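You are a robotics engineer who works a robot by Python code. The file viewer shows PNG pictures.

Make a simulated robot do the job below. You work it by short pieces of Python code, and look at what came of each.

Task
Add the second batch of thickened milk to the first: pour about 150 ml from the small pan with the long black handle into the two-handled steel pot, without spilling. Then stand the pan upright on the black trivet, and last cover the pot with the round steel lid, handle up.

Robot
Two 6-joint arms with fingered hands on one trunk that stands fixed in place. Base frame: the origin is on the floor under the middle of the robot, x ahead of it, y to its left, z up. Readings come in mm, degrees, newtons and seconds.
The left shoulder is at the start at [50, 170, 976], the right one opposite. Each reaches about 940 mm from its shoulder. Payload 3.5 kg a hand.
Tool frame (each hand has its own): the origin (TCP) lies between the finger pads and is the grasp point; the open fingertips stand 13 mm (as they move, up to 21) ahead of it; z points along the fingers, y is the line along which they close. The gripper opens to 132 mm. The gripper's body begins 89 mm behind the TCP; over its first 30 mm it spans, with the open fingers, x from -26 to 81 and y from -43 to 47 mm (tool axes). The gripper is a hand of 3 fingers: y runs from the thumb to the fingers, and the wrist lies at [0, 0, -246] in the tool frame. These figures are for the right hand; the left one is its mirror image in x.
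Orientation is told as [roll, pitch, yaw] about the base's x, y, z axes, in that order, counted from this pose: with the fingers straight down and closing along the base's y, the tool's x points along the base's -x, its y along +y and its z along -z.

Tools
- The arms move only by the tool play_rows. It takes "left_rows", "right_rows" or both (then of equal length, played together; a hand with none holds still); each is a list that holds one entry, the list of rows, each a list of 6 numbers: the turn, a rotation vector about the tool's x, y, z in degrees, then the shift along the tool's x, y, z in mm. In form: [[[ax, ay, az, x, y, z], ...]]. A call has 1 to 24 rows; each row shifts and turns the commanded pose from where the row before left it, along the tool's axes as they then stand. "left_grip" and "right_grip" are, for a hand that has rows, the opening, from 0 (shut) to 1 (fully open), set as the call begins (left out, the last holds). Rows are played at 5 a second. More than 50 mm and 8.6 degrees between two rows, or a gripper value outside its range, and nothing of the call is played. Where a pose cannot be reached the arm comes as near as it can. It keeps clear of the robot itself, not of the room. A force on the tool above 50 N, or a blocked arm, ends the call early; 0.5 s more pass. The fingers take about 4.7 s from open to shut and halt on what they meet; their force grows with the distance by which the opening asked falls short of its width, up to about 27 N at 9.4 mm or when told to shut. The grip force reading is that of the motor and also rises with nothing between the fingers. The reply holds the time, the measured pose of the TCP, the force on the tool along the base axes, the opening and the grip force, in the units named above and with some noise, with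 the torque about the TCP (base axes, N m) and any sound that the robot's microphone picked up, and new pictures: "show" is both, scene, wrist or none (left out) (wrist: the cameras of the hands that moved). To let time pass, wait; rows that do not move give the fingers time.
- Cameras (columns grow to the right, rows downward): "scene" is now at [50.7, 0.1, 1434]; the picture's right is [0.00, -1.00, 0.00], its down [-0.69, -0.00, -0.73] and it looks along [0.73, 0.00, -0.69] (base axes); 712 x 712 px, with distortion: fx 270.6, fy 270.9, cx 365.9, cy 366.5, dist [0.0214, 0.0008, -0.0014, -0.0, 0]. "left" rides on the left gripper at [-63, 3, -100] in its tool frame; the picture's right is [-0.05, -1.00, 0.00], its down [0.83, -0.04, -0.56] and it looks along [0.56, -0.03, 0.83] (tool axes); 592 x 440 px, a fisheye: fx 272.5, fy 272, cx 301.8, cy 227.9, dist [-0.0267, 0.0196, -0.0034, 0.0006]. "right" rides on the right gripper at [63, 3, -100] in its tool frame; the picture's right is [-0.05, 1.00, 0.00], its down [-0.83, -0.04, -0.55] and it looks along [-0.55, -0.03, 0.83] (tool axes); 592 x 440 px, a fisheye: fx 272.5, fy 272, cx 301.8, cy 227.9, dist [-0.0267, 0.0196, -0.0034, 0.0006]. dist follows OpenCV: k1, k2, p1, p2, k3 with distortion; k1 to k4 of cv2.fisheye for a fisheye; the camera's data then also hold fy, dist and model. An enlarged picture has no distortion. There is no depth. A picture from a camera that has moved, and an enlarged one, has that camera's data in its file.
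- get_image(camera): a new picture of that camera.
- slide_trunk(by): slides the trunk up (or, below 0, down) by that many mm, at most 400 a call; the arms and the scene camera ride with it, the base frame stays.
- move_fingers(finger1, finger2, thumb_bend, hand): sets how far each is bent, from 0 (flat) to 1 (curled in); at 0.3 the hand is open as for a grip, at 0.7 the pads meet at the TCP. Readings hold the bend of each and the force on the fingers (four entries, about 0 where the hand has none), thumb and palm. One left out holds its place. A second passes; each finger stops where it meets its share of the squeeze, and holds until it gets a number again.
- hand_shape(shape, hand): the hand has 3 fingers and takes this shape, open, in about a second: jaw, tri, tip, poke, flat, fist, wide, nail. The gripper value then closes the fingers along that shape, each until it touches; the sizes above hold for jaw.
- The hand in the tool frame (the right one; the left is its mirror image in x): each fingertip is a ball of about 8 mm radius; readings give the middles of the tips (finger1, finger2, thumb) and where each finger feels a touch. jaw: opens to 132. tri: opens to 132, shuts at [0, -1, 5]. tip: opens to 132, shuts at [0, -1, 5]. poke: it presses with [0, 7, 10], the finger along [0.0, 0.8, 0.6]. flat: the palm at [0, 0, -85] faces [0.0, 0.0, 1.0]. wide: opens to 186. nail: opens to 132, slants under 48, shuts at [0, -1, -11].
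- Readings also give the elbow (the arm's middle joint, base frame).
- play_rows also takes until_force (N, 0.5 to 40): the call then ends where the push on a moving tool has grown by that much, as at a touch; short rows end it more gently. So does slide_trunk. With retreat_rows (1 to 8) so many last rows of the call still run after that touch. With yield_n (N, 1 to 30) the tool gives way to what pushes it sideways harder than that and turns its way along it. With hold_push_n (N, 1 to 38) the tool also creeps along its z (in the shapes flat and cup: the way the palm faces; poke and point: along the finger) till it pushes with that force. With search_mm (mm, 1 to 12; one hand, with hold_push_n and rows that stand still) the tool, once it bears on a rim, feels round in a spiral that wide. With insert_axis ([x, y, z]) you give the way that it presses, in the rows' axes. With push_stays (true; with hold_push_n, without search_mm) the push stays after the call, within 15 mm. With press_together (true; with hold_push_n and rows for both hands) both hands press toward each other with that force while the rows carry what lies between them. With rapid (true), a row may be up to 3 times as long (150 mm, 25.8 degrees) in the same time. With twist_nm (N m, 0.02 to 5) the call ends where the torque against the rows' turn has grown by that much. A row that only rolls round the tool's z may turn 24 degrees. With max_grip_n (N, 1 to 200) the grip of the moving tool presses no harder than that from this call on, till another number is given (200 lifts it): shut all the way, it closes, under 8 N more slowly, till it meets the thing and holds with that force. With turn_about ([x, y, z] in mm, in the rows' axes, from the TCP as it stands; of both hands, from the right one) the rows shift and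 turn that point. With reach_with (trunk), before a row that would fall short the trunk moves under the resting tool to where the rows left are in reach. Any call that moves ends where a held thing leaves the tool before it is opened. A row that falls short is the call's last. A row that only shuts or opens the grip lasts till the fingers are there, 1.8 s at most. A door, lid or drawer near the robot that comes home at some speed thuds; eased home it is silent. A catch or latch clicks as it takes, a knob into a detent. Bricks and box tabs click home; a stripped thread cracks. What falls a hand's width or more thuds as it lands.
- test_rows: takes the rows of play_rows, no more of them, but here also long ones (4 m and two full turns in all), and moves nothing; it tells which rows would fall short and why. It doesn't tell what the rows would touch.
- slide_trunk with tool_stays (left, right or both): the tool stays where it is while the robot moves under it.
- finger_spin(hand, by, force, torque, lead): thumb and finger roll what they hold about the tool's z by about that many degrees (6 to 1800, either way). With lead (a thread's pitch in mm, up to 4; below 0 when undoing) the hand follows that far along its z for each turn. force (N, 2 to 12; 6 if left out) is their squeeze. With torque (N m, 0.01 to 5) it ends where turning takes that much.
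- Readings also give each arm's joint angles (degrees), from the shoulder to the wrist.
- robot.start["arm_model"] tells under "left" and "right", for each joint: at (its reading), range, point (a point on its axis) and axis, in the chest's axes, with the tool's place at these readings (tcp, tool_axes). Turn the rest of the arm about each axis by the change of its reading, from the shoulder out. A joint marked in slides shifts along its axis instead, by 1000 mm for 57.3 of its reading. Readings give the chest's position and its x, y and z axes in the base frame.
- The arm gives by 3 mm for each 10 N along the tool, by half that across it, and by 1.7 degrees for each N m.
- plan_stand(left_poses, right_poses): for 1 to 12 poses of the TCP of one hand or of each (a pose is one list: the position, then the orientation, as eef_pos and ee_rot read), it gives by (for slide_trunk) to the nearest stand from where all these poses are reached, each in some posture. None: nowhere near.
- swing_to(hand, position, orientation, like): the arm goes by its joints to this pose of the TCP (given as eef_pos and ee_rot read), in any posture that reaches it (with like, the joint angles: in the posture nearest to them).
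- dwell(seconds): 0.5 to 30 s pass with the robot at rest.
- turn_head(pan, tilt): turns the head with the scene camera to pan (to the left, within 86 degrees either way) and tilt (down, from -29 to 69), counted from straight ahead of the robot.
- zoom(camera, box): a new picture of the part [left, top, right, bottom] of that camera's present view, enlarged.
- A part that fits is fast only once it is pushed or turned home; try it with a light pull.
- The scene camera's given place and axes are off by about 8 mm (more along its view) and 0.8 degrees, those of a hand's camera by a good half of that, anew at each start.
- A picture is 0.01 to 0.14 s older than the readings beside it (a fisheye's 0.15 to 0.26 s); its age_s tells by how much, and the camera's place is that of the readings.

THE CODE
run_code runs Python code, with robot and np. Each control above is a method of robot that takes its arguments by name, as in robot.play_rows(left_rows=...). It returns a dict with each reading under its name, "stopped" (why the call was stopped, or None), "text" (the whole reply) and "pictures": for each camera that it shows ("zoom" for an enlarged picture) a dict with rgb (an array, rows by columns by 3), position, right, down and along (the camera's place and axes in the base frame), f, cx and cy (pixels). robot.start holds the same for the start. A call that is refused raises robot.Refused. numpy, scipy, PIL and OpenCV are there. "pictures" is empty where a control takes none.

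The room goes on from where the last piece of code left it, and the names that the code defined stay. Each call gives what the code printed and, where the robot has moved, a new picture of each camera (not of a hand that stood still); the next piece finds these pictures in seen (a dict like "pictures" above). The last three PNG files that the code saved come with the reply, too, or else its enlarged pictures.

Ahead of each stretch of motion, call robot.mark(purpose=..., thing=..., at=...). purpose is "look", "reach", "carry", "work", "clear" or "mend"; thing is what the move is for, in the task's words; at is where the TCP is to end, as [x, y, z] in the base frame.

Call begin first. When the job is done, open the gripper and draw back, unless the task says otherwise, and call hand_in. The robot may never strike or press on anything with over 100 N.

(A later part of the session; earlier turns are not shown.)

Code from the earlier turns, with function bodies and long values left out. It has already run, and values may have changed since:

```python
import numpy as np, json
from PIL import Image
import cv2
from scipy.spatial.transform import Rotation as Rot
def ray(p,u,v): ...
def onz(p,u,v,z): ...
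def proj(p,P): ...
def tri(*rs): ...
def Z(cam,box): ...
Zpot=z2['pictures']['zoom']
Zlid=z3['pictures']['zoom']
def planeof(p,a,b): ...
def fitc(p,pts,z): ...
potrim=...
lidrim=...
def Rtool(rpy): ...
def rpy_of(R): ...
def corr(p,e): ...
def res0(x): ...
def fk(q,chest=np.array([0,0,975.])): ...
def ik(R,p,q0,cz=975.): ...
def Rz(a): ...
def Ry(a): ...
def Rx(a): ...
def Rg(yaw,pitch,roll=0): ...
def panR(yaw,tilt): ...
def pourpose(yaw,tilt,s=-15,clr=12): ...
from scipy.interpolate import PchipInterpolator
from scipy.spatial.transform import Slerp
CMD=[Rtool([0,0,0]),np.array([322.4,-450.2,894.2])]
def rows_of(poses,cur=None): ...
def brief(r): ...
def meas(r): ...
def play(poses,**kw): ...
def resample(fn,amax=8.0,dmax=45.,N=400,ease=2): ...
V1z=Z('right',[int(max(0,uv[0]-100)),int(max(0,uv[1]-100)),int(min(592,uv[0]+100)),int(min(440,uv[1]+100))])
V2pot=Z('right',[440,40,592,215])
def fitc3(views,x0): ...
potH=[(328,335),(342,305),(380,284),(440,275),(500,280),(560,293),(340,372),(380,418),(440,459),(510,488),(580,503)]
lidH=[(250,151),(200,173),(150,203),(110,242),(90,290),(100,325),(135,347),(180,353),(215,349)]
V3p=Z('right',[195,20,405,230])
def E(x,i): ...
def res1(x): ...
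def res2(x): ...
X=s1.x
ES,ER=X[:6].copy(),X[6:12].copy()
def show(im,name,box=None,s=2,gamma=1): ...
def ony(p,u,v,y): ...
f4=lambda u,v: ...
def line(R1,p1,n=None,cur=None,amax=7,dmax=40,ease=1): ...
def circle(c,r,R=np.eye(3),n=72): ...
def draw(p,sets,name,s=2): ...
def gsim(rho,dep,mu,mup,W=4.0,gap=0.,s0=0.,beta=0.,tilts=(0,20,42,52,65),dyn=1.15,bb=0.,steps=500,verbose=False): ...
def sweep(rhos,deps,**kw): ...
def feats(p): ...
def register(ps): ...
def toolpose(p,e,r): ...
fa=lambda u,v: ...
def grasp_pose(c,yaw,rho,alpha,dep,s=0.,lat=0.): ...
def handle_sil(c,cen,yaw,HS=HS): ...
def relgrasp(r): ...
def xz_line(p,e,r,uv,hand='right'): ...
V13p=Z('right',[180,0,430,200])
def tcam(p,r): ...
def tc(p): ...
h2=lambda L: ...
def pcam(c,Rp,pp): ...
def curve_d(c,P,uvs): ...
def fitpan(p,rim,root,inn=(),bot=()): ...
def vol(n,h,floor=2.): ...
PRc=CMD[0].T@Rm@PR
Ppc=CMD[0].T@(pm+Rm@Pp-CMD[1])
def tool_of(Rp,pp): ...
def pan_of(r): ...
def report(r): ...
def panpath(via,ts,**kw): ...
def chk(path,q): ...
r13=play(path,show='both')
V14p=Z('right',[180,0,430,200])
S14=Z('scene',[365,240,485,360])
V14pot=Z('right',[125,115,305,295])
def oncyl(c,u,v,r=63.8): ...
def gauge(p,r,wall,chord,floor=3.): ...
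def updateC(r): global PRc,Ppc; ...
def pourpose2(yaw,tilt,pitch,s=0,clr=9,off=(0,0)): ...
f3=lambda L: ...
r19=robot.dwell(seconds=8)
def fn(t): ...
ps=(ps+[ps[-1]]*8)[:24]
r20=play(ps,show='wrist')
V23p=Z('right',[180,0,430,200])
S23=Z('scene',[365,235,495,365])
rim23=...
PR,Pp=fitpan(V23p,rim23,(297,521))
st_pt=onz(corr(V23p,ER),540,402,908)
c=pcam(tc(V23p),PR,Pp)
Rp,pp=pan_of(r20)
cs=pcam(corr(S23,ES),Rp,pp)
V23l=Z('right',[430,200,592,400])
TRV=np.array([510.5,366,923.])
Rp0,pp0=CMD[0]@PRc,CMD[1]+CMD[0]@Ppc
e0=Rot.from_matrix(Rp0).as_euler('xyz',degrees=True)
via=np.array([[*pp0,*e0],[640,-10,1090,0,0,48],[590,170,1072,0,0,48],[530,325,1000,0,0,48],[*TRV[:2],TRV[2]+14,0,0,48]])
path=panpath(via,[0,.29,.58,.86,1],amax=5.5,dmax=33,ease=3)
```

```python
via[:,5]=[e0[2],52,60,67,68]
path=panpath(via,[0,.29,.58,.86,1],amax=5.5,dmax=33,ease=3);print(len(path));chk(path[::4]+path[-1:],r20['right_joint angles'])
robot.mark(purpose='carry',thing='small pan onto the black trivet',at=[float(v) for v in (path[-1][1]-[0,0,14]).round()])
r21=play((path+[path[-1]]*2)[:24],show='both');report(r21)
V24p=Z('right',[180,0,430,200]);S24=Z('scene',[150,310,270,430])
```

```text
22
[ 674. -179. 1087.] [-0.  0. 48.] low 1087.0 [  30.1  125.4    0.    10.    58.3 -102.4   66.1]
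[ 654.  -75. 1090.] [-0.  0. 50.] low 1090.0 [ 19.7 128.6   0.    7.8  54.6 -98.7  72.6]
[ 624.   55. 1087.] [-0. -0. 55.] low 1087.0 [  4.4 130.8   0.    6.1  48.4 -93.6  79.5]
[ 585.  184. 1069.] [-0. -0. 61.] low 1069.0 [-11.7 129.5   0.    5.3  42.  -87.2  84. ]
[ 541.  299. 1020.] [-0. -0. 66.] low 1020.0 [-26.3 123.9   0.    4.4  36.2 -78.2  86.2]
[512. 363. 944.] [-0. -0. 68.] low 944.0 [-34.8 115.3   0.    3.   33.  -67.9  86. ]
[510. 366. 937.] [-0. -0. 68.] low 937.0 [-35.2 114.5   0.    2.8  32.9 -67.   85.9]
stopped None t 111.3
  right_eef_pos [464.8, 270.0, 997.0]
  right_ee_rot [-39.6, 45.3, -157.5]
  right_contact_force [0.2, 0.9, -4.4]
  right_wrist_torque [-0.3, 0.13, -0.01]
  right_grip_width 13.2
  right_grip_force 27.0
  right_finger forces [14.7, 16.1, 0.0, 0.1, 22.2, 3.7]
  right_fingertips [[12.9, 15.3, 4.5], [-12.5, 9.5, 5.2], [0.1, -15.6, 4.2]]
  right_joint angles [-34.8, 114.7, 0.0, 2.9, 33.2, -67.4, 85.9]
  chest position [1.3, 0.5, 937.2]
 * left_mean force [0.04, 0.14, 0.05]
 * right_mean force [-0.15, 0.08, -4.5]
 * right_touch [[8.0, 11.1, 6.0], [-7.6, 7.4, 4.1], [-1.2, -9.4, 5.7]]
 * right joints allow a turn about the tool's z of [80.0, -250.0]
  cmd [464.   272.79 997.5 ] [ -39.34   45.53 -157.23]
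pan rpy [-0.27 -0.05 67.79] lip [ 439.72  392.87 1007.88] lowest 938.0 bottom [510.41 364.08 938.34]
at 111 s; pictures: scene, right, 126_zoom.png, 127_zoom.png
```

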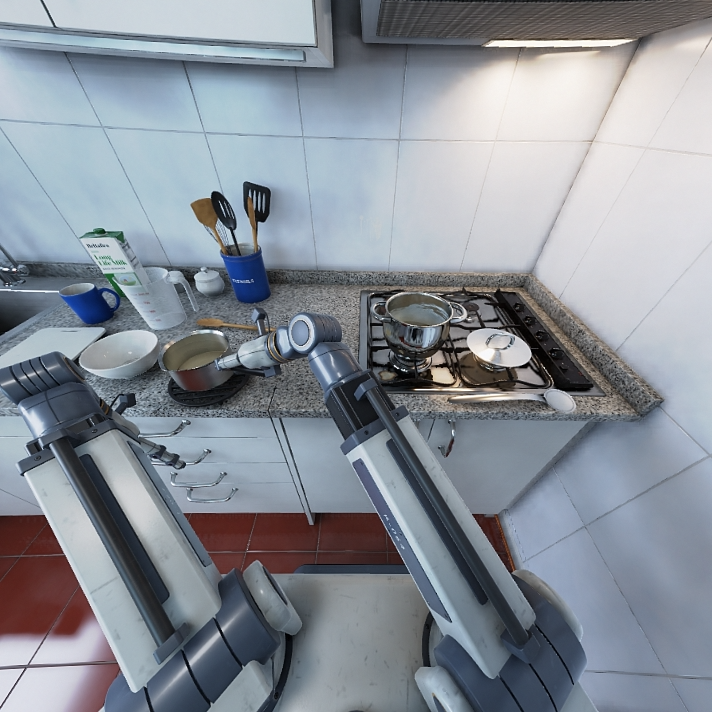

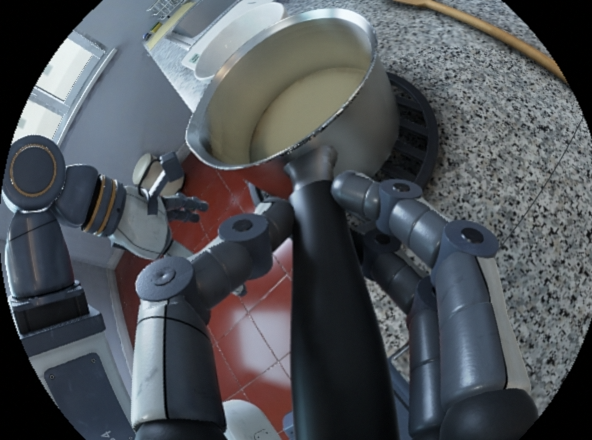

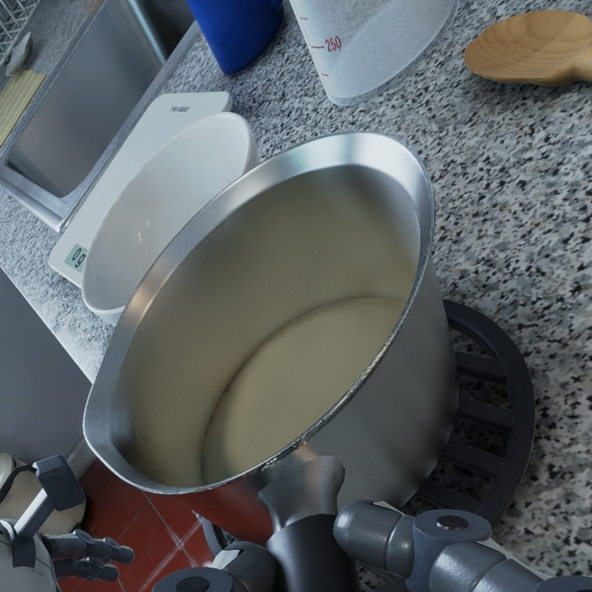

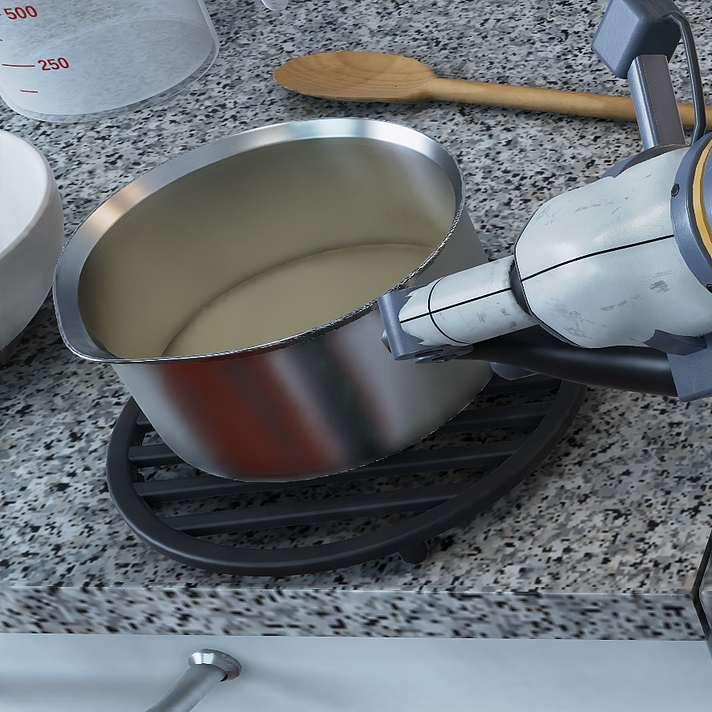

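```python
PR,Pp=fitpan(V24p,[(u+3,v-2) for u,v in rim23],(297,519));report(r21)
gauge(V24p,r21,[(200,470),(208,420),(232,375),(268,337),(312,309),(360,296),(398,300)],[])
Rp,pp=pan_of(r21)
cs=pcam(corr(S24,ES),Rp,pp)
print(np.array([oncyl(cs,*uv) for uv in [(165,351),(200,309),(260,272),(330,249),(390,242),(430,247)]]))
draw(corr(S24,ES),[(circle(TRV,89.3),(255,0,0)),(circle(pp,64.8,Rp),(0,255,0)),(circle(pp+Rp@[0,0,69.9],69.6,Rp),(0,0,255))],'a.png')
draw(corr(V24p,ER),[(circle(TRV,89.3),(255,0,0)),(circle(pp,64.8,Rp),(0,255,0)),(circle(pp+Rp@[0,0,69.9],69.6,Rp),(0,0,255)),(circle(pp+Rp@[0,0,8.7],63.8,Rp),(255,0,255))],'b.png')
```

```text
pan in hand [-3.19 -0.6   6.5   1.74  2.82  0.36] [ 0.1  0.  -0.2 -0.1  0.   0.4 -0.  -0.6 -0.6  0.1  1.5  0.2 -1.5  0.4  0.1 -0.  -0.1]
pan rpy [-0.42 -0.11 67.16] lip [ 441.22  393.82 1007.16] lowest 937.3 bottom [511.77 364.24 937.81]
[[  8.39  63.25  10.13]
 [ 37.21  51.82   9.8 ]
 [ 55.87  30.8    9.65]
 [ 63.62   4.76   9.36]
 [ 60.03 -21.6    9.4 ]
 [ 46.28 -43.92   9.3 ]
 [ 29.11 -56.77   8.98]] [9.68 9.49 9.53 9.44 9.67 9.7  9.45] vol 83.5 lip head -59.8
[[ 56.09  30.4   12.03]
 [ 63.38   7.32  12.24]
 [ 60.71 -19.62  11.35]
 [ 47.16 -42.97  10.31]
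 [ 28.54 -57.06   9.67]
 [ 12.65 -62.53   8.12]]
at 111 s; pictures: a.png, b.png
```

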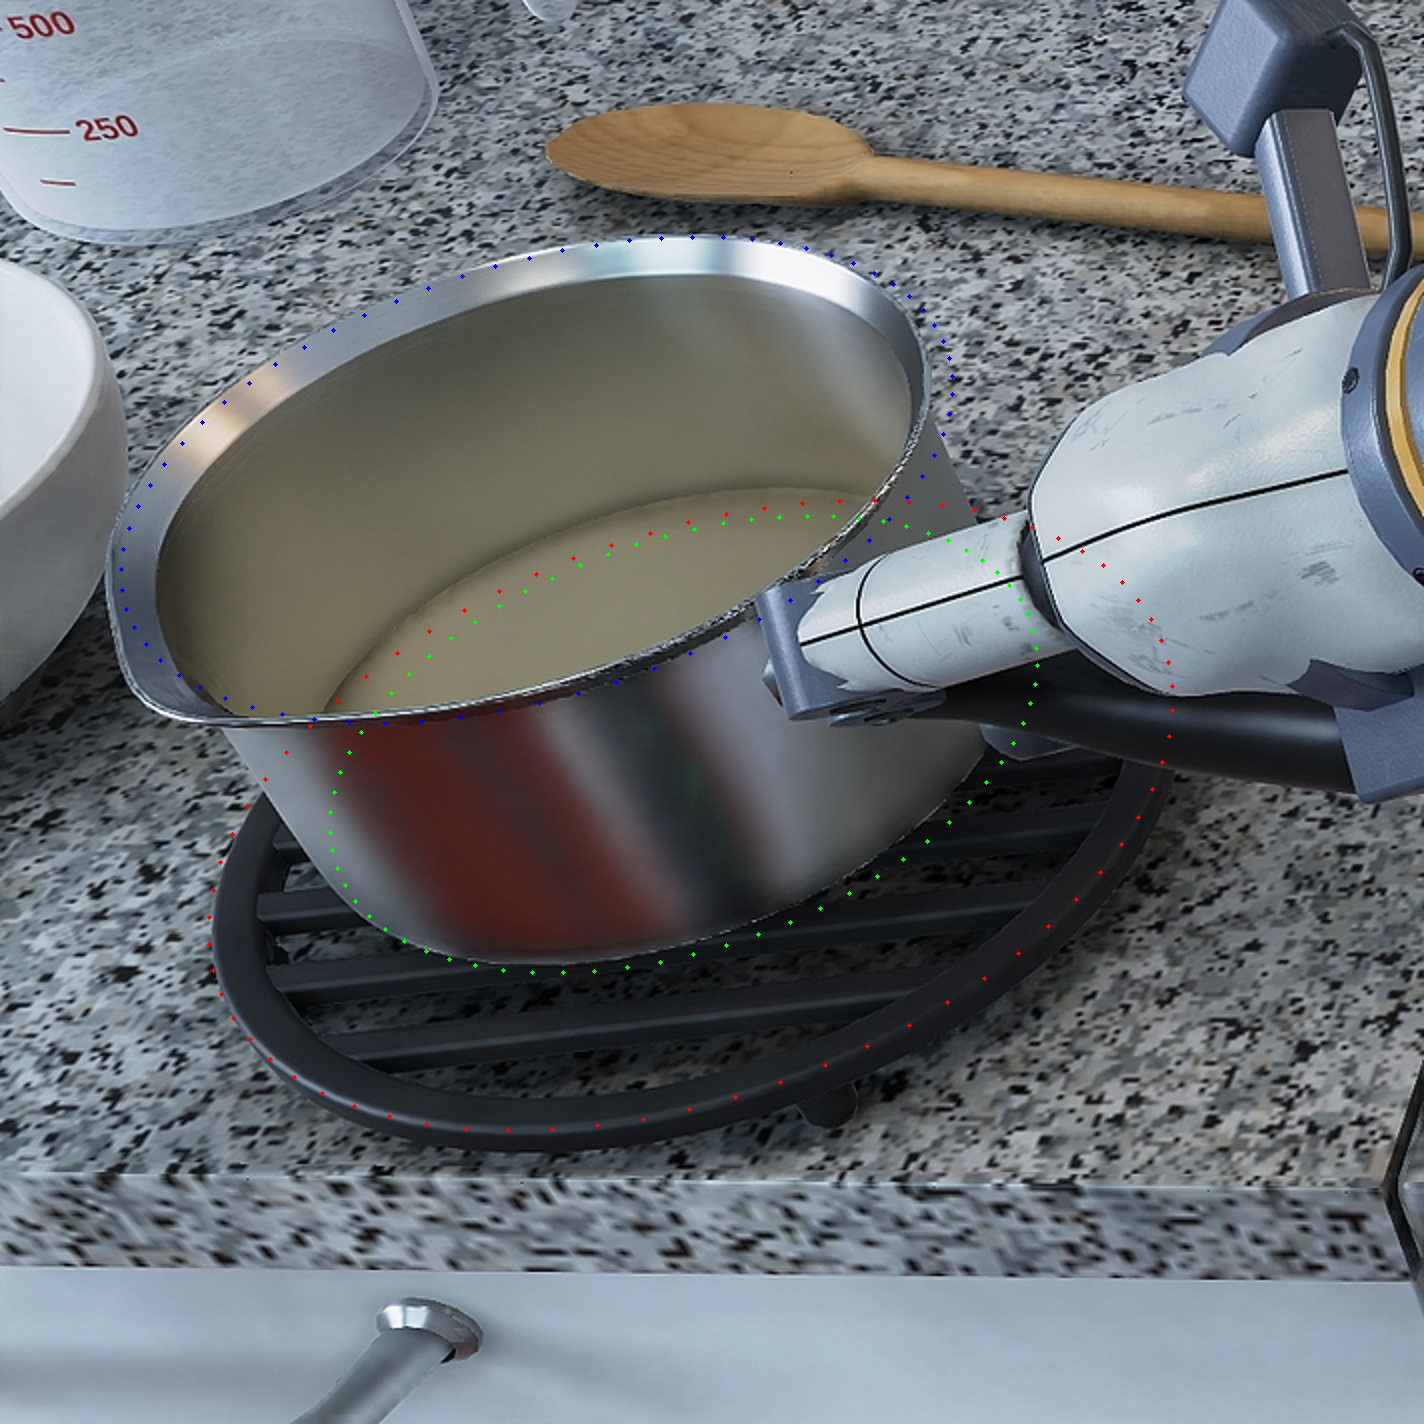

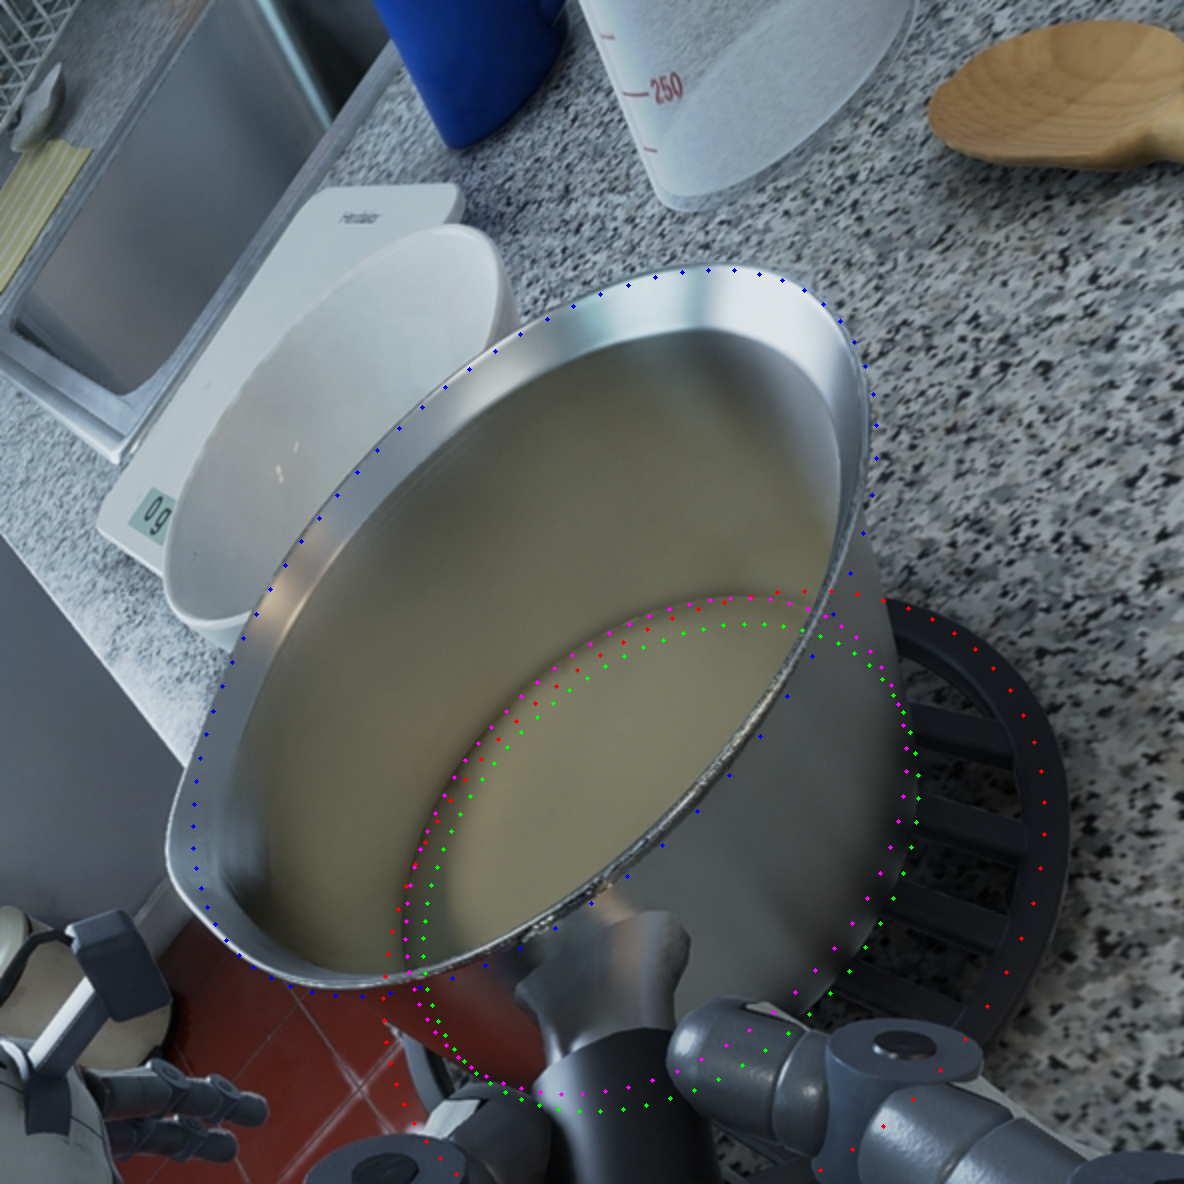

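```python
def unwrap(p,PRx,Ppx,az=np.arange(-65,85,.25),zs=np.arange(76,-4,-.1)):
    c=pcam(tc(p),PRx,Ppx);A,Zz=np.meshgrid(np.radians(az),zs)
    uv=proj(c,np.stack([63.8*np.cos(A).ravel(),63.8*np.sin(A).ravel(),Zz.ravel()],1)).astype(np.float32)
    im=cv2.remap(p['rgb'],uv[:,0].reshape(A.shape),uv[:,1].reshape(A.shape),cv2.INTER_CUBIC)
    im=np.clip((im.astype(float)-50)*2,0,255).astype(np.uint8)
    for z in range(0,76,5): y=int(round((76-z)*10));cv2.line(im,(0,y),(12,y),(255,0,0),1);cv2.line(im,(295,y),(305,y),(255,0,0),1);cv2.putText(im,str(z),(14,y+4),0,.4,(255,0,0))
    return im
PRa,Ppa=fitpan(V13p,h2([(450,388),(550,317),(650,269),(770,243),(860,268),(915,325),(936,410),(918,515),(870,622),(800,722),(700,826),(600,898),(500,943),(380,966),(300,952)]),(299,521))
V24z=Z('right',[205,5,385,175])
Image.fromarray(np.hstack([unwrap(V13p,PRa,Ppa),unwrap(V24z,PR,Pp)])).save('a.png')
V24y=Z('right',[270,55,370,125]);show(V24y['rgb'],'b.png',None,1.5,1)
```

```text
pan in hand [-1.84 -0.32  1.52  1.18 -3.74 -0.21] [ 0.  -0.4 -0.4  1.3 -0.5 -0.5  0.4  0.  -0.1 -0.3  0.5  0.6 -0.7 -0.6  0.5 -0.  -0.1]
at 111 s; pictures: a.png, b.png
```

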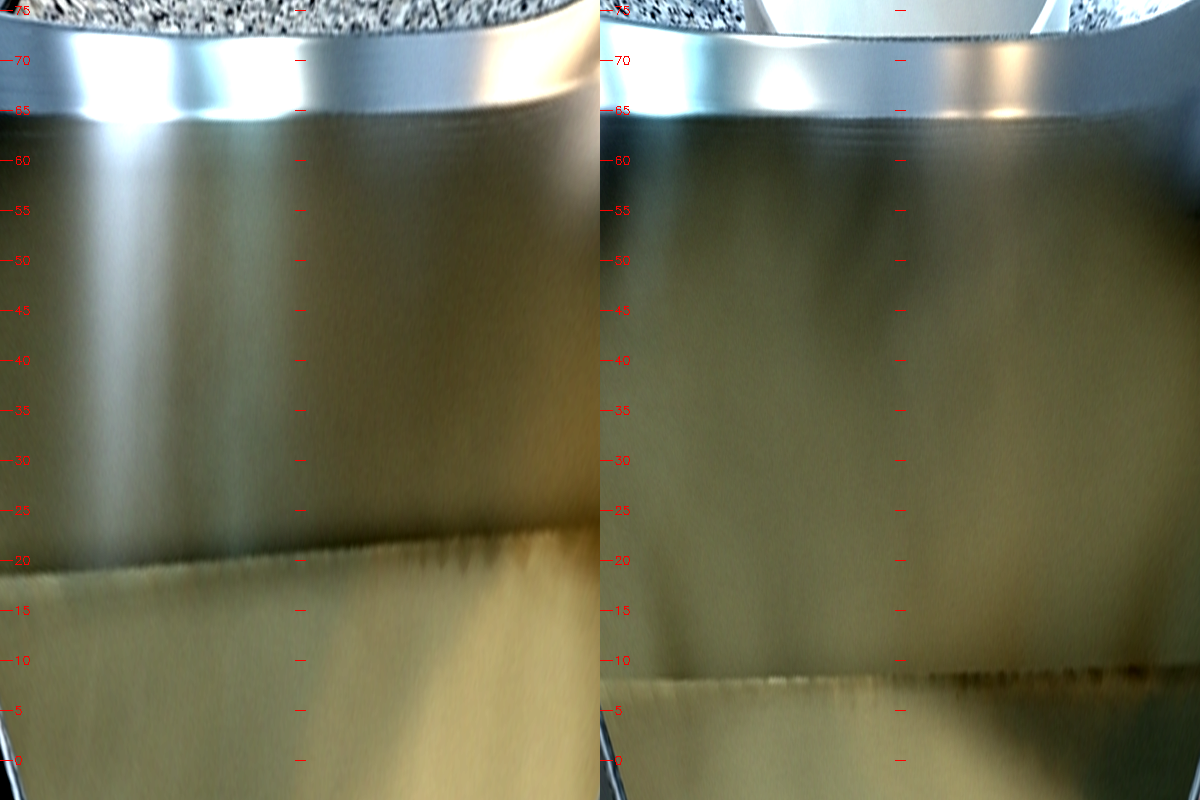

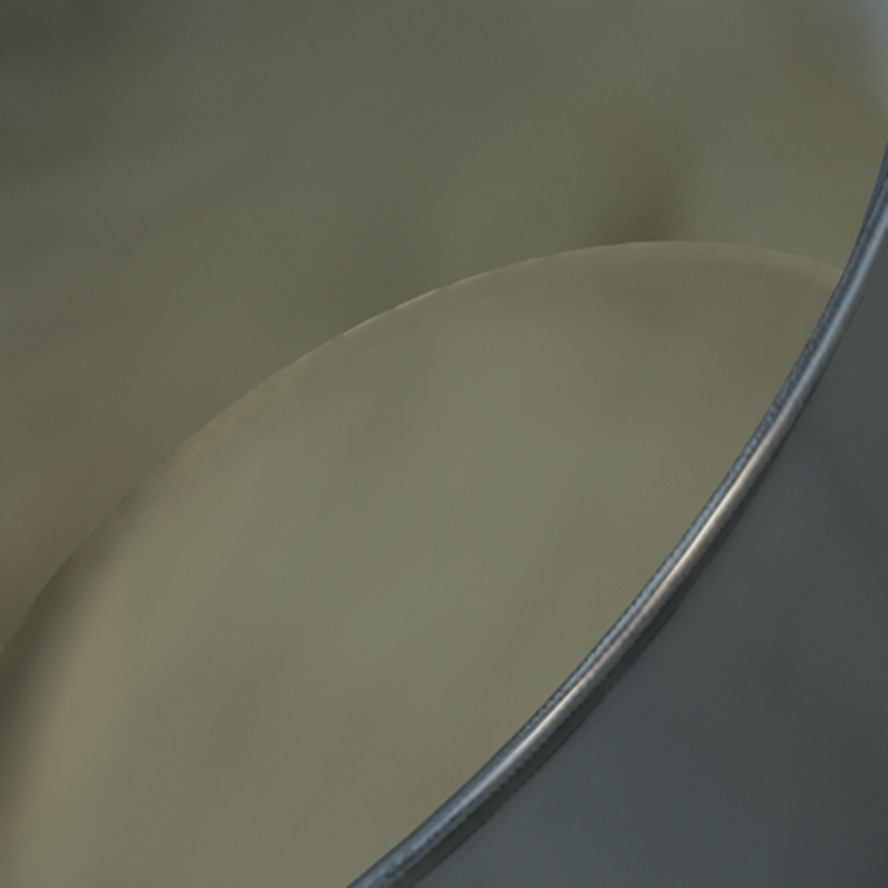

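```python
Rc,pc=CMD[0].copy(),CMD[1].copy()
ps=[(Rc,pc-[0,0,d]) for d in [3,7,10.5,12.5,14,15.5,17,18.5,20,21.5,23,24.5]]
r22=play(ps,until_force=3,show='wrist');report(r22)
if r22['stopped']: CMD[:]=[Rc,np.array([pc[0],pc[1],r22['right_eef_pos'][2]])]
S25=Z('scene',[150,310,270,430])
```

```text
stopped stopped in row 11 (right hand): the force on the tool changed by as much as was asked; the commanded pose now lies on the row's line, as far along as the tool got t 113.9
  right_eef_pos [465.6, 270.4, 979.8]
  right_ee_rot [-39.8, 45.4, -157.6]
  right_contact_force [0.5, 0.2, -1.3]
  right_wrist_torque [-0.15, 0.1, -0.02]
  right_grip_width 13.2
  right_grip_force 27.0
  right_finger forces [14.9, 15.1, 0.1, 0.0, 23.5, 2.4]
  right_fingertips [[12.9, 15.3, 4.5], [-12.5, 9.5, 5.2], [0.1, -15.6, 4.2]]
  right_joint angles [-34.7, 112.5, 0.0, 2.3, 34.0, -65.5, 84.5]
  chest position [1.2, 0.4, 937.2]
 * right_touch [[8.8, 12.3, 6.2], [-8.2, 7.2, 3.9], [-0.7, -10.5, 4.6]]
 * right joints allow a turn about the tool's z of [80.0, -250.0]
 * stopped in row 11 (right hand) the force on the tool changed by as much as was asked; the commanded pose now lies on the row's line, as far along as the tool got
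  cmd [465.6 270.4 979.8] [ -39.8   45.4 -157.6]
pan rpy [-0.39 -0.28 67.2 ] lip [441.92 394.18 990.31] lowest 920.4 bottom [512.54 364.85 920.92]
at 114 s; pictures: scene, right, 132_zoom.png
```

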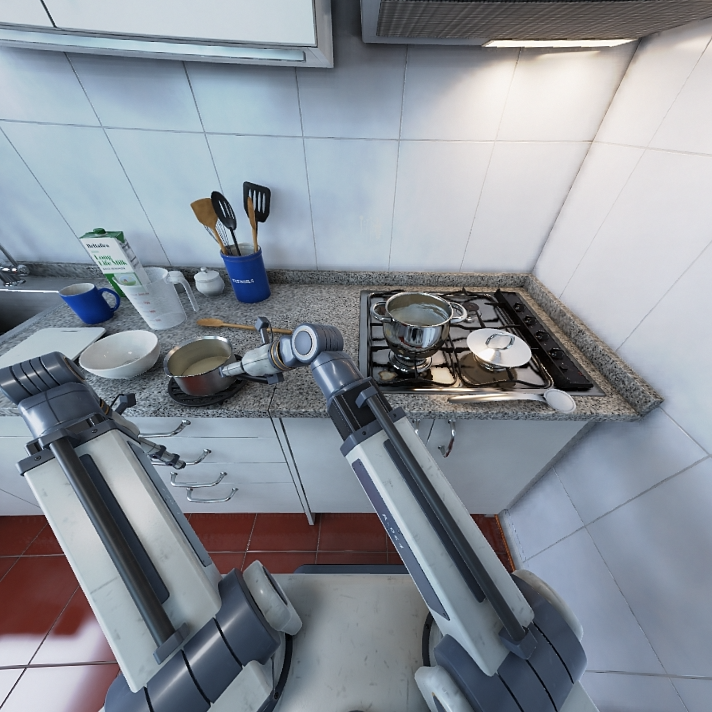

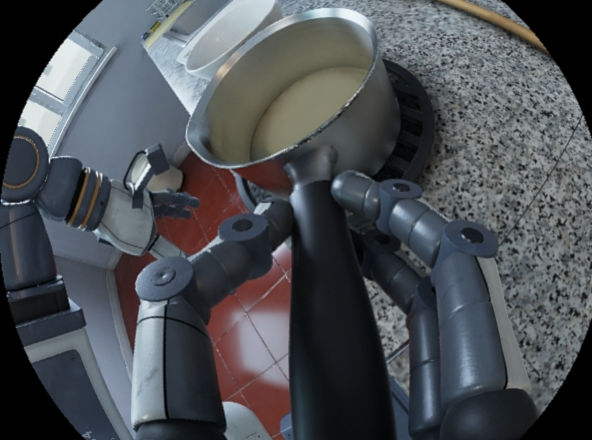

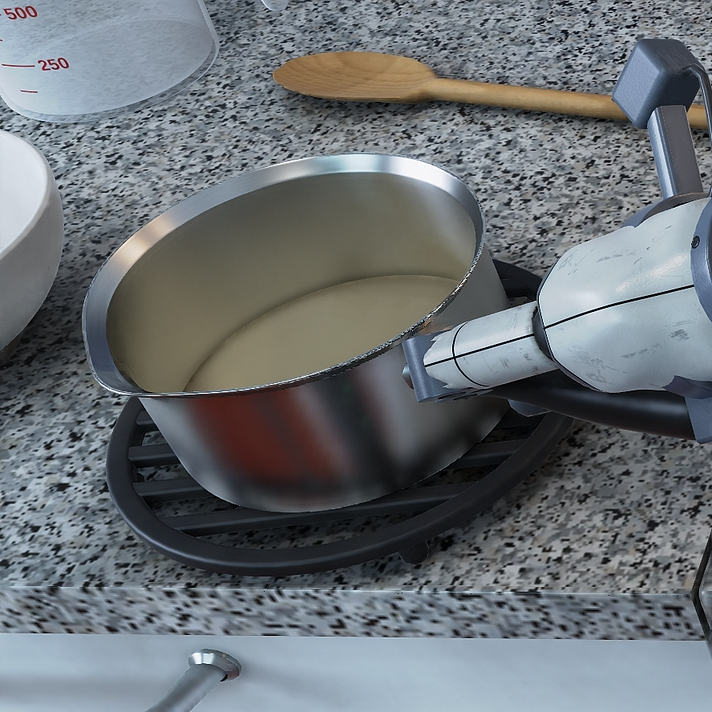

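```python
SL2=Z('scene',[462,312,536,386])
show(V1z['rgb'],'a.png',[80,140,380,380],3.5);show(Zlid['rgb'],'b.png',[120,180,520,450],3);Image.fromarray(SL2['rgb']).save('c.png')
```

```text
at 114 s; pictures: a.png, b.png, c.png
```

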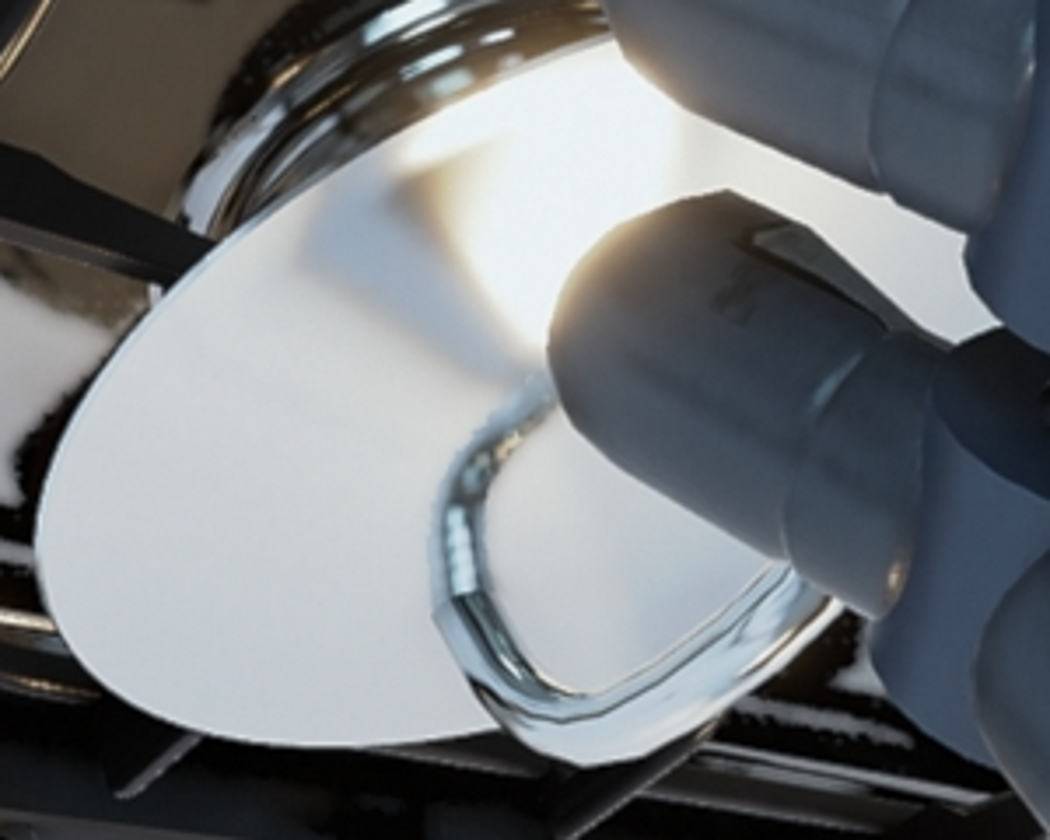

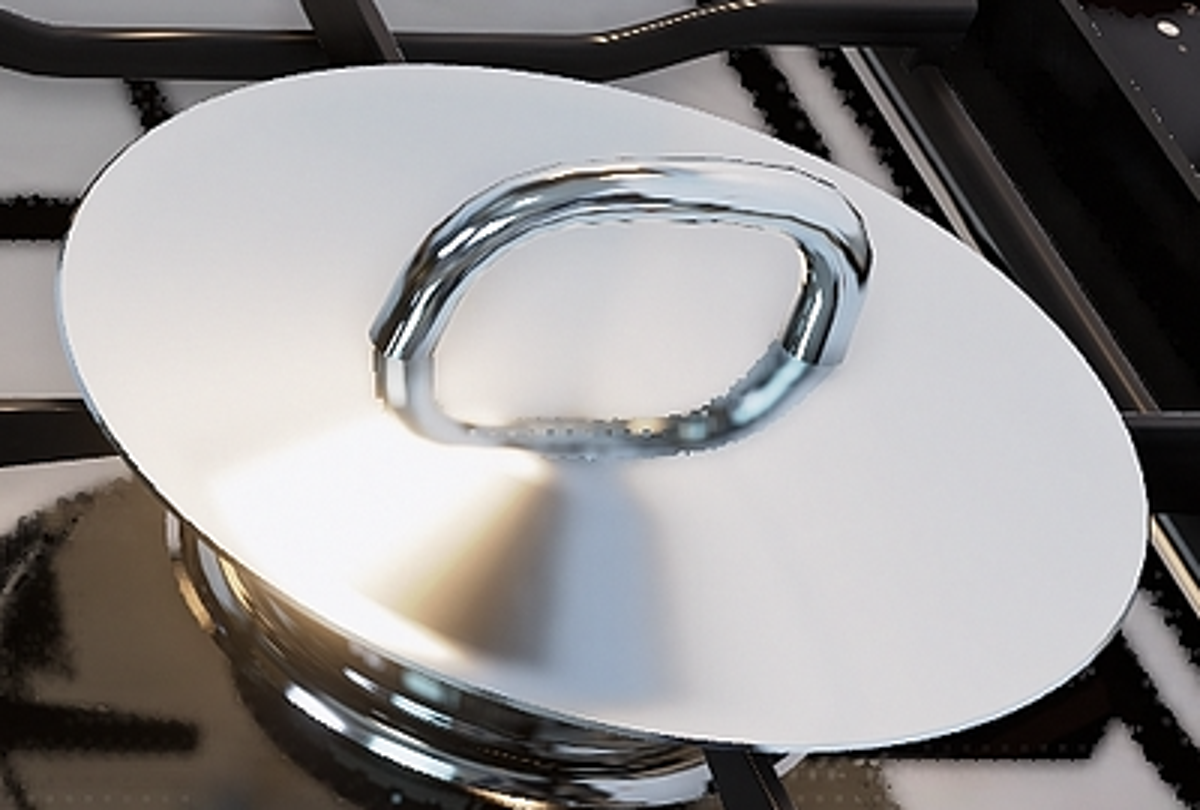

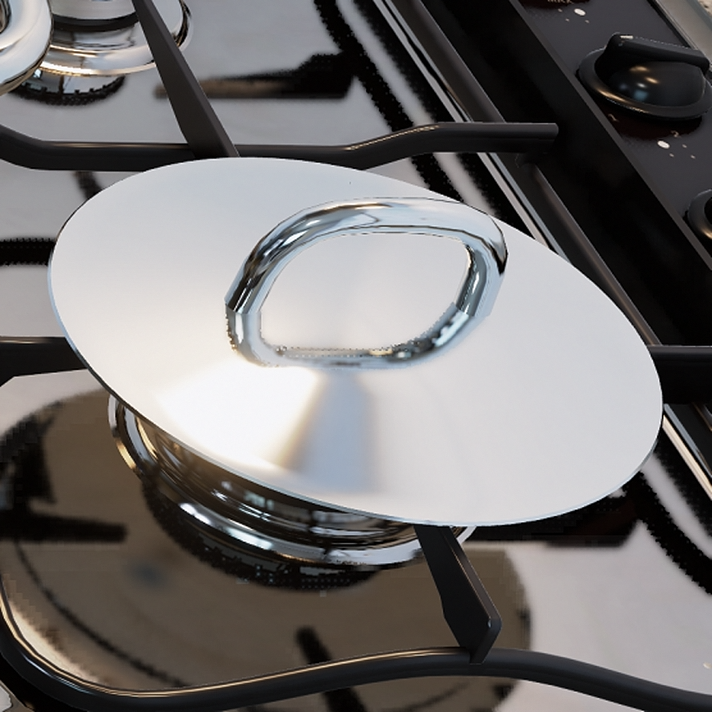

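```python
CL=corr(Zlid,ES);CV=corr(V1z,E(X,1));CL2=corr(SL2,ES)
fb=lambda u,v:(120+(u+.5)/3-.5,180+(v+.5)/3-.5);fv=lambda u,v:(80+(u+.5)/3.5-.5,140+(v+.5)/3.5-.5)
def onx(p,u,v,x):
    o,d=ray(p,u,v);return o+d*(x-o[0])/d[0]
print('foot',tri(ray(CL,*fb(405,345)),ray(CV,*fv(462,605))))
lid2=[(48,272),(72,215),(140,171),(240,157),(360,171),(520,232),(620,312),(663,400),(635,475),(560,516),(480,526),(340,508),(200,453),(95,372)]
lid3=[(300,52),(350,76),(390,118),(406,165),(395,208),(365,232)]
print(fitc3([(CL,lidrim),(CL2,lid2),(corr(V23l,ER),lid3)],[612,-361,947,81]),fitc3([(CL,lidrim),(CL2,lid2),(CV,lidH),(corr(V23l,ER),lid3)],[612,-361,947,81]))
for uv in [(405,345),(440,260),(520,205),(640,187),(760,195),(830,235),(815,350)]: print(onx(CL,*fb(*uv),612.7))
print('thick',np.linalg.norm(np.cross(ray(CL,*fb(650,156))[1],ray(CL,*fb(650,220))[1]))*810)
for uv in [(462,605),(510,695),(590,730),(700,680),(800,590)]: print(onx(CV,*fv(*uv),612.7))
pot2=[(120,385),(140,345),(200,313),(280,301),(380,313),(460,345),(510,390),(521,430),(495,478),(430,507),(350,515),(250,500),(170,465),(130,425)]
pot3=h2([(500,202),(400,254),(300,338),(230,428),(185,530),(170,630),(190,740),(250,840),(340,905)])
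print('pot',fitc3([(corr(Zpot,ES),potrim),(corr(S14,ES),pot2),(corr(V2pot,E(X,2)),potH),(corr(V14pot,ER),pot3)],[614,-132,1058,80]))
```

```text
foot (array([ 458.29, -264.06, 1066.36]), [22.19228495859425, 22.192284958594268])
(array([ 617.18, -365.28,  942.77,   81.64]), np.float64(3.16)) (array([ 616.76, -364.97,  943.21,   81.68]), np.float64(3.19))
[ 612.7  -330.4   953.33]
[ 612.7  -330.39  970.39]
[ 612.7  -339.05  981.3 ]
[ 612.7  -355.98  985.06]
[ 612.7  -374.62  983.83]
[ 612.7  -388.09  976.28]
[ 612.7  -394.37  953.39]
thick 9.626381906809513
[ 612.7  -392.94  953.98]
[ 612.7  -391.84  970.05]
[ 612.7  -382.49  981.48]
[ 612.7  -364.32  985.09]
[ 612.7  -346.09  983.38]
pot (array([ 613.79, -132.31, 1058.8 ,   80.49]), np.float64(2.56))
at 114 s; pictures: none, as the robot has not moved
```

```python
def Rlid(t,yaw=0): return Rz(yaw)@Ry(-t)@np.array([[0,1,0],[1,0,0],[0,0,-1.]]).T
RL=Rlid(23);BAR=np.array([612.7,-362,985.])
pg=BAR+(3.3-4.2)*RL[:,2];ppre=pg-62*RL[:,2]
Rc,pc=CMD[0].copy(),CMD[1].copy()
uh=Rc@[np.cos(.33),0,-np.sin(.33)];fh=Rc@[np.sin(.33),0,np.cos(.33)]
p1=pc+42*uh-22*fh;print(p1-pc)
ts=[0,.1,.35,.62,.84,1]
spp=PchipInterpolator(ts,[pc,p1,[510,95,1090],[548,-120,1112],[578,-310,1092],ppre]);spr=PchipInterpolator(ts,[0,.02,.35,.72,.95,1])
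sl=Slerp([0,1],Rot.from_matrix([Rc,RL]))
path=resample(lambda t:(sl(np.clip(spr(t),0,1)).as_matrix(),spp(t)),amax=7,dmax=40,ease=2);print(len(path))
q=r22['right_joint angles']
for R,p in path:
    q=ik(R,p,q,937);pts=np.array([[sx*22,sy*y,z] for sx in(-1,1) for sy in(-1,1) for y,z in((42,13),(68,-45))])@R.T+p;print(p.round(),pts[:,2].min().round(),q.round(1))
print(ik(RL,pg,q,937),ik(RL,pg+[1,230,145],q,937))
print(robot.test_rows(right_rows=[rows_of(path)])['text'])
```

```text
[ 11.99 -18.63  41.92]
20
[467. 270. 992.] 951.0 [-34.7 113.7   0.    2.7  33.4 -66.8  84.9]
[ 474.  259. 1015.] 974.0 [-33.  116.5   0.    3.4  33.6 -70.5  84.7]
[ 483.  231. 1041.] 1002.0 [-29.7 120.2   0.    4.3  33.7 -77.3  82. ]
[ 491.  196. 1059.] 1022.0 [-26.2 123.4   0.    5.1  33.  -84.8  77.4]
[ 498.  160. 1073.] 1040.0 [-22.8 126.1   0.    6.   31.9 -91.8  72. ]
[ 505.  122. 1084.] 1054.0 [-19.5 128.2   0.    6.7  30.4 -97.8  66. ]
[ 512.   84. 1092.] 1065.0 [ -16.1  129.8    0.     7.4   28.7 -102.8   59.5]
[ 519.   45. 1098.] 1075.0 [ -12.8  131.     0.     7.9   26.8 -106.9   52.7]
[ 526.    6. 1104.] 1079.0 [  -9.5  131.9    0.     8.4   24.5 -110.3   45.5]
[ 533.  -33. 1108.] 1082.0 [  -6.1  132.7    0.     8.8   22.  -112.7   38. ]
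[ 540.  -72. 1111.] 1083.0 [  -2.8  133.1    0.     9.2   19.4 -114.4   30.4]
[ 546. -111. 1112.] 1084.0 [   0.7  133.3    0.     9.5   17.1 -115.2   22.9]
[ 553. -150. 1111.] 1083.0 [   4.3  133.1    0.     9.7   15.  -115.3   15.5]
[ 559. -189. 1109.] 1080.0 [   8.   132.7    0.     9.8   13.3 -114.7    8.4]
[ 565. -228. 1106.] 1077.0 [  11.6  132.     0.    10.    11.9 -113.6    1.6]
[ 571. -267. 1101.] 1072.0 [  15.2  131.1    0.    10.2   10.7 -112.    -4.9]
[ 577. -306. 1093.] 1064.0 [  18.6  129.8    0.    10.3    9.9 -109.8  -11.1]
[ 584. -340. 1075.] 1047.0 [  21.6  127.7    0.    10.1    9.4 -106.7  -16.4]
[ 587. -357. 1055.] 1027.0 [  23.1  125.7    0.     9.7    9.2 -104.3  -19. ]
[ 588. -362. 1043.] 1015.0 [  23.5  124.5    0.     9.5    9.2 -103.1  -19.7]
[ 22.39 118.58   0.     8.83   8.62 -97.09 -19.7 ] [  -4.66  131.83    0.     11.98   -1.92 -108.92    3.66]
every row is in reach
right fingertips at the last pose, as now bent (base frame): [[606.0, -352.0, 1041.0], [601.0, -376.0, 1039.0], [577.0, -364.0, 1030.0]]
at 114 s; pictures: scene
```

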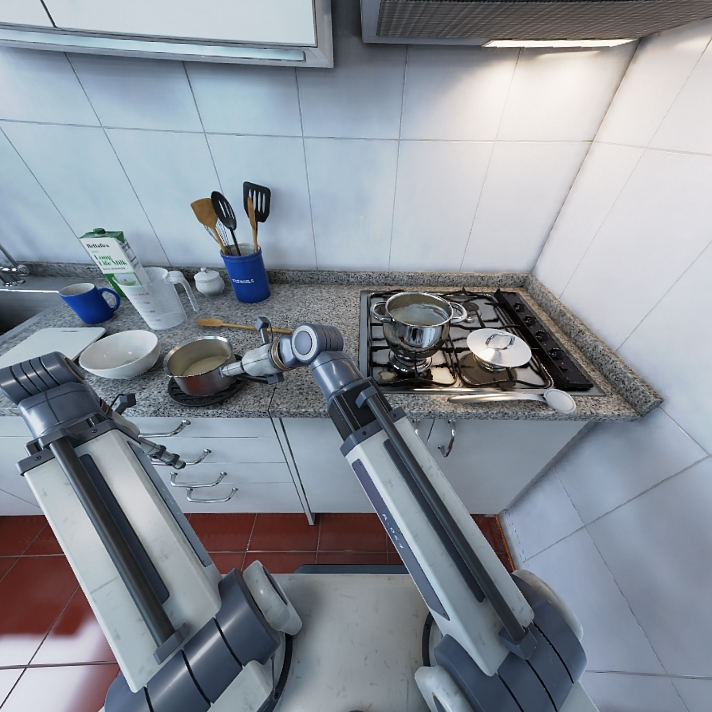

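```python
def fn(t):
    b=np.sin(np.pi*t)**2
    return Ry(-7*b)@sl(np.clip(spr(t),0,1)).as_matrix(),spp(t)+[0,0,6*b]
path=resample(fn,amax=7,dmax=40,ease=2)
q=r22['right_joint angles'];qq=[]
for R,p in path: q=ik(R,p,q,937);qq.append(q)
print(len(path),np.min(qq,0),np.max(qq,0))
robot.mark(purpose='clear',thing='small pan on the black trivet',at=[float(v) for v in p1.round()])
r23=play([tuple(CMD)],right_grip=0.40,show='wrist');Image.fromarray(r23['pictures']['right']['rgb']).save('c.png')
if r23['right_grip_width']>45 and max(r23['right_finger forces'][:5])<1:
    robot.mark(purpose='reach',thing='round steel lid',at=[float(v) for v in pg.round()])
    r24=play(path+[path[-1]]*2,show='wrist')
    V25=Z('right',[170,95,450,375]);Image.fromarray(V25['rgb']).save('a.png')
    S26=Z('scene',[150,310,290,450]);Image.fromarray(S26['rgb']).save('b.png')
```

```text
20 [ -34.67  113.73    0.      2.74    9.19 -111.15  -19.7 ] [ 23.48 134.68   0.    10.04  33.4  -66.74  84.87]
stopped None t 115.3
  right_eef_pos [466.0, 270.9, 979.7]
  right_ee_rot [-39.7, 45.1, -157.6]
  right_contact_force [-0.6, -0.2, 1.5]
  right_wrist_torque [-0.07, 0.01, 0.01]
  right_grip_width 53.1
  right_grip_force 0.1
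  right_finger forces [0.1, 0.0, 0.0, 0.1, 0.0, 1.0]
  right_fingertips [[12.0, 34.6, 4.9], [-12.4, 34.6, 5.1], [-0.7, -35.1, 3.5]]
  right_joint angles [-34.8, 112.5, 0.0, 2.4, 33.8, -65.7, 84.7]
  chest position [1.0, 0.3, 937.2]
 * left_mean force [0.01, -0.05, -0.19]
 * right_mean force [-0.14, -0.28, 0.31]
 * right joints allow a turn about the tool's z of [80.0, -250.0]
  cmd [464.   272.79 979.8 ] [ -39.34   45.53 -157.23]
stopped None t 120.6
  right_eef_pos [589.9, -364.2, 1041.0]
  right_ee_rot [22.6, 0.1, -90.4]
  right_contact_force [0.1, 0.2, -0.3]
  right_wrist_torque [-0.02, 0.03, 0.05]
  right_grip_width 53.2
  right_grip_force 0.0
  right_finger forces [0.1, 0.0, 0.1, 0.0, 0.0, 0.1]
  right_fingertips [[12.0, 34.6, 4.9], [-12.4, 34.6, 5.1], [-0.7, -35.1, 3.5]]
  right_joint angles [23.7, 124.4, 0.0, 9.6, 9.2, -103.4, -19.6]
  chest position [1.2, 0.7, 935.6]
 * left_mean force [-0.05, 0.02, 0.29]
 * right_mean force [0.2, 0.05, -0.15]
 * right joints allow a turn about the tool's z of [190.0, -150.0]
  cmd [ 588.12 -362.   1042.9 ] [ 23.   0. -90.]
at 121 s; pictures: scene, right, c.png, a.png, b.png
```

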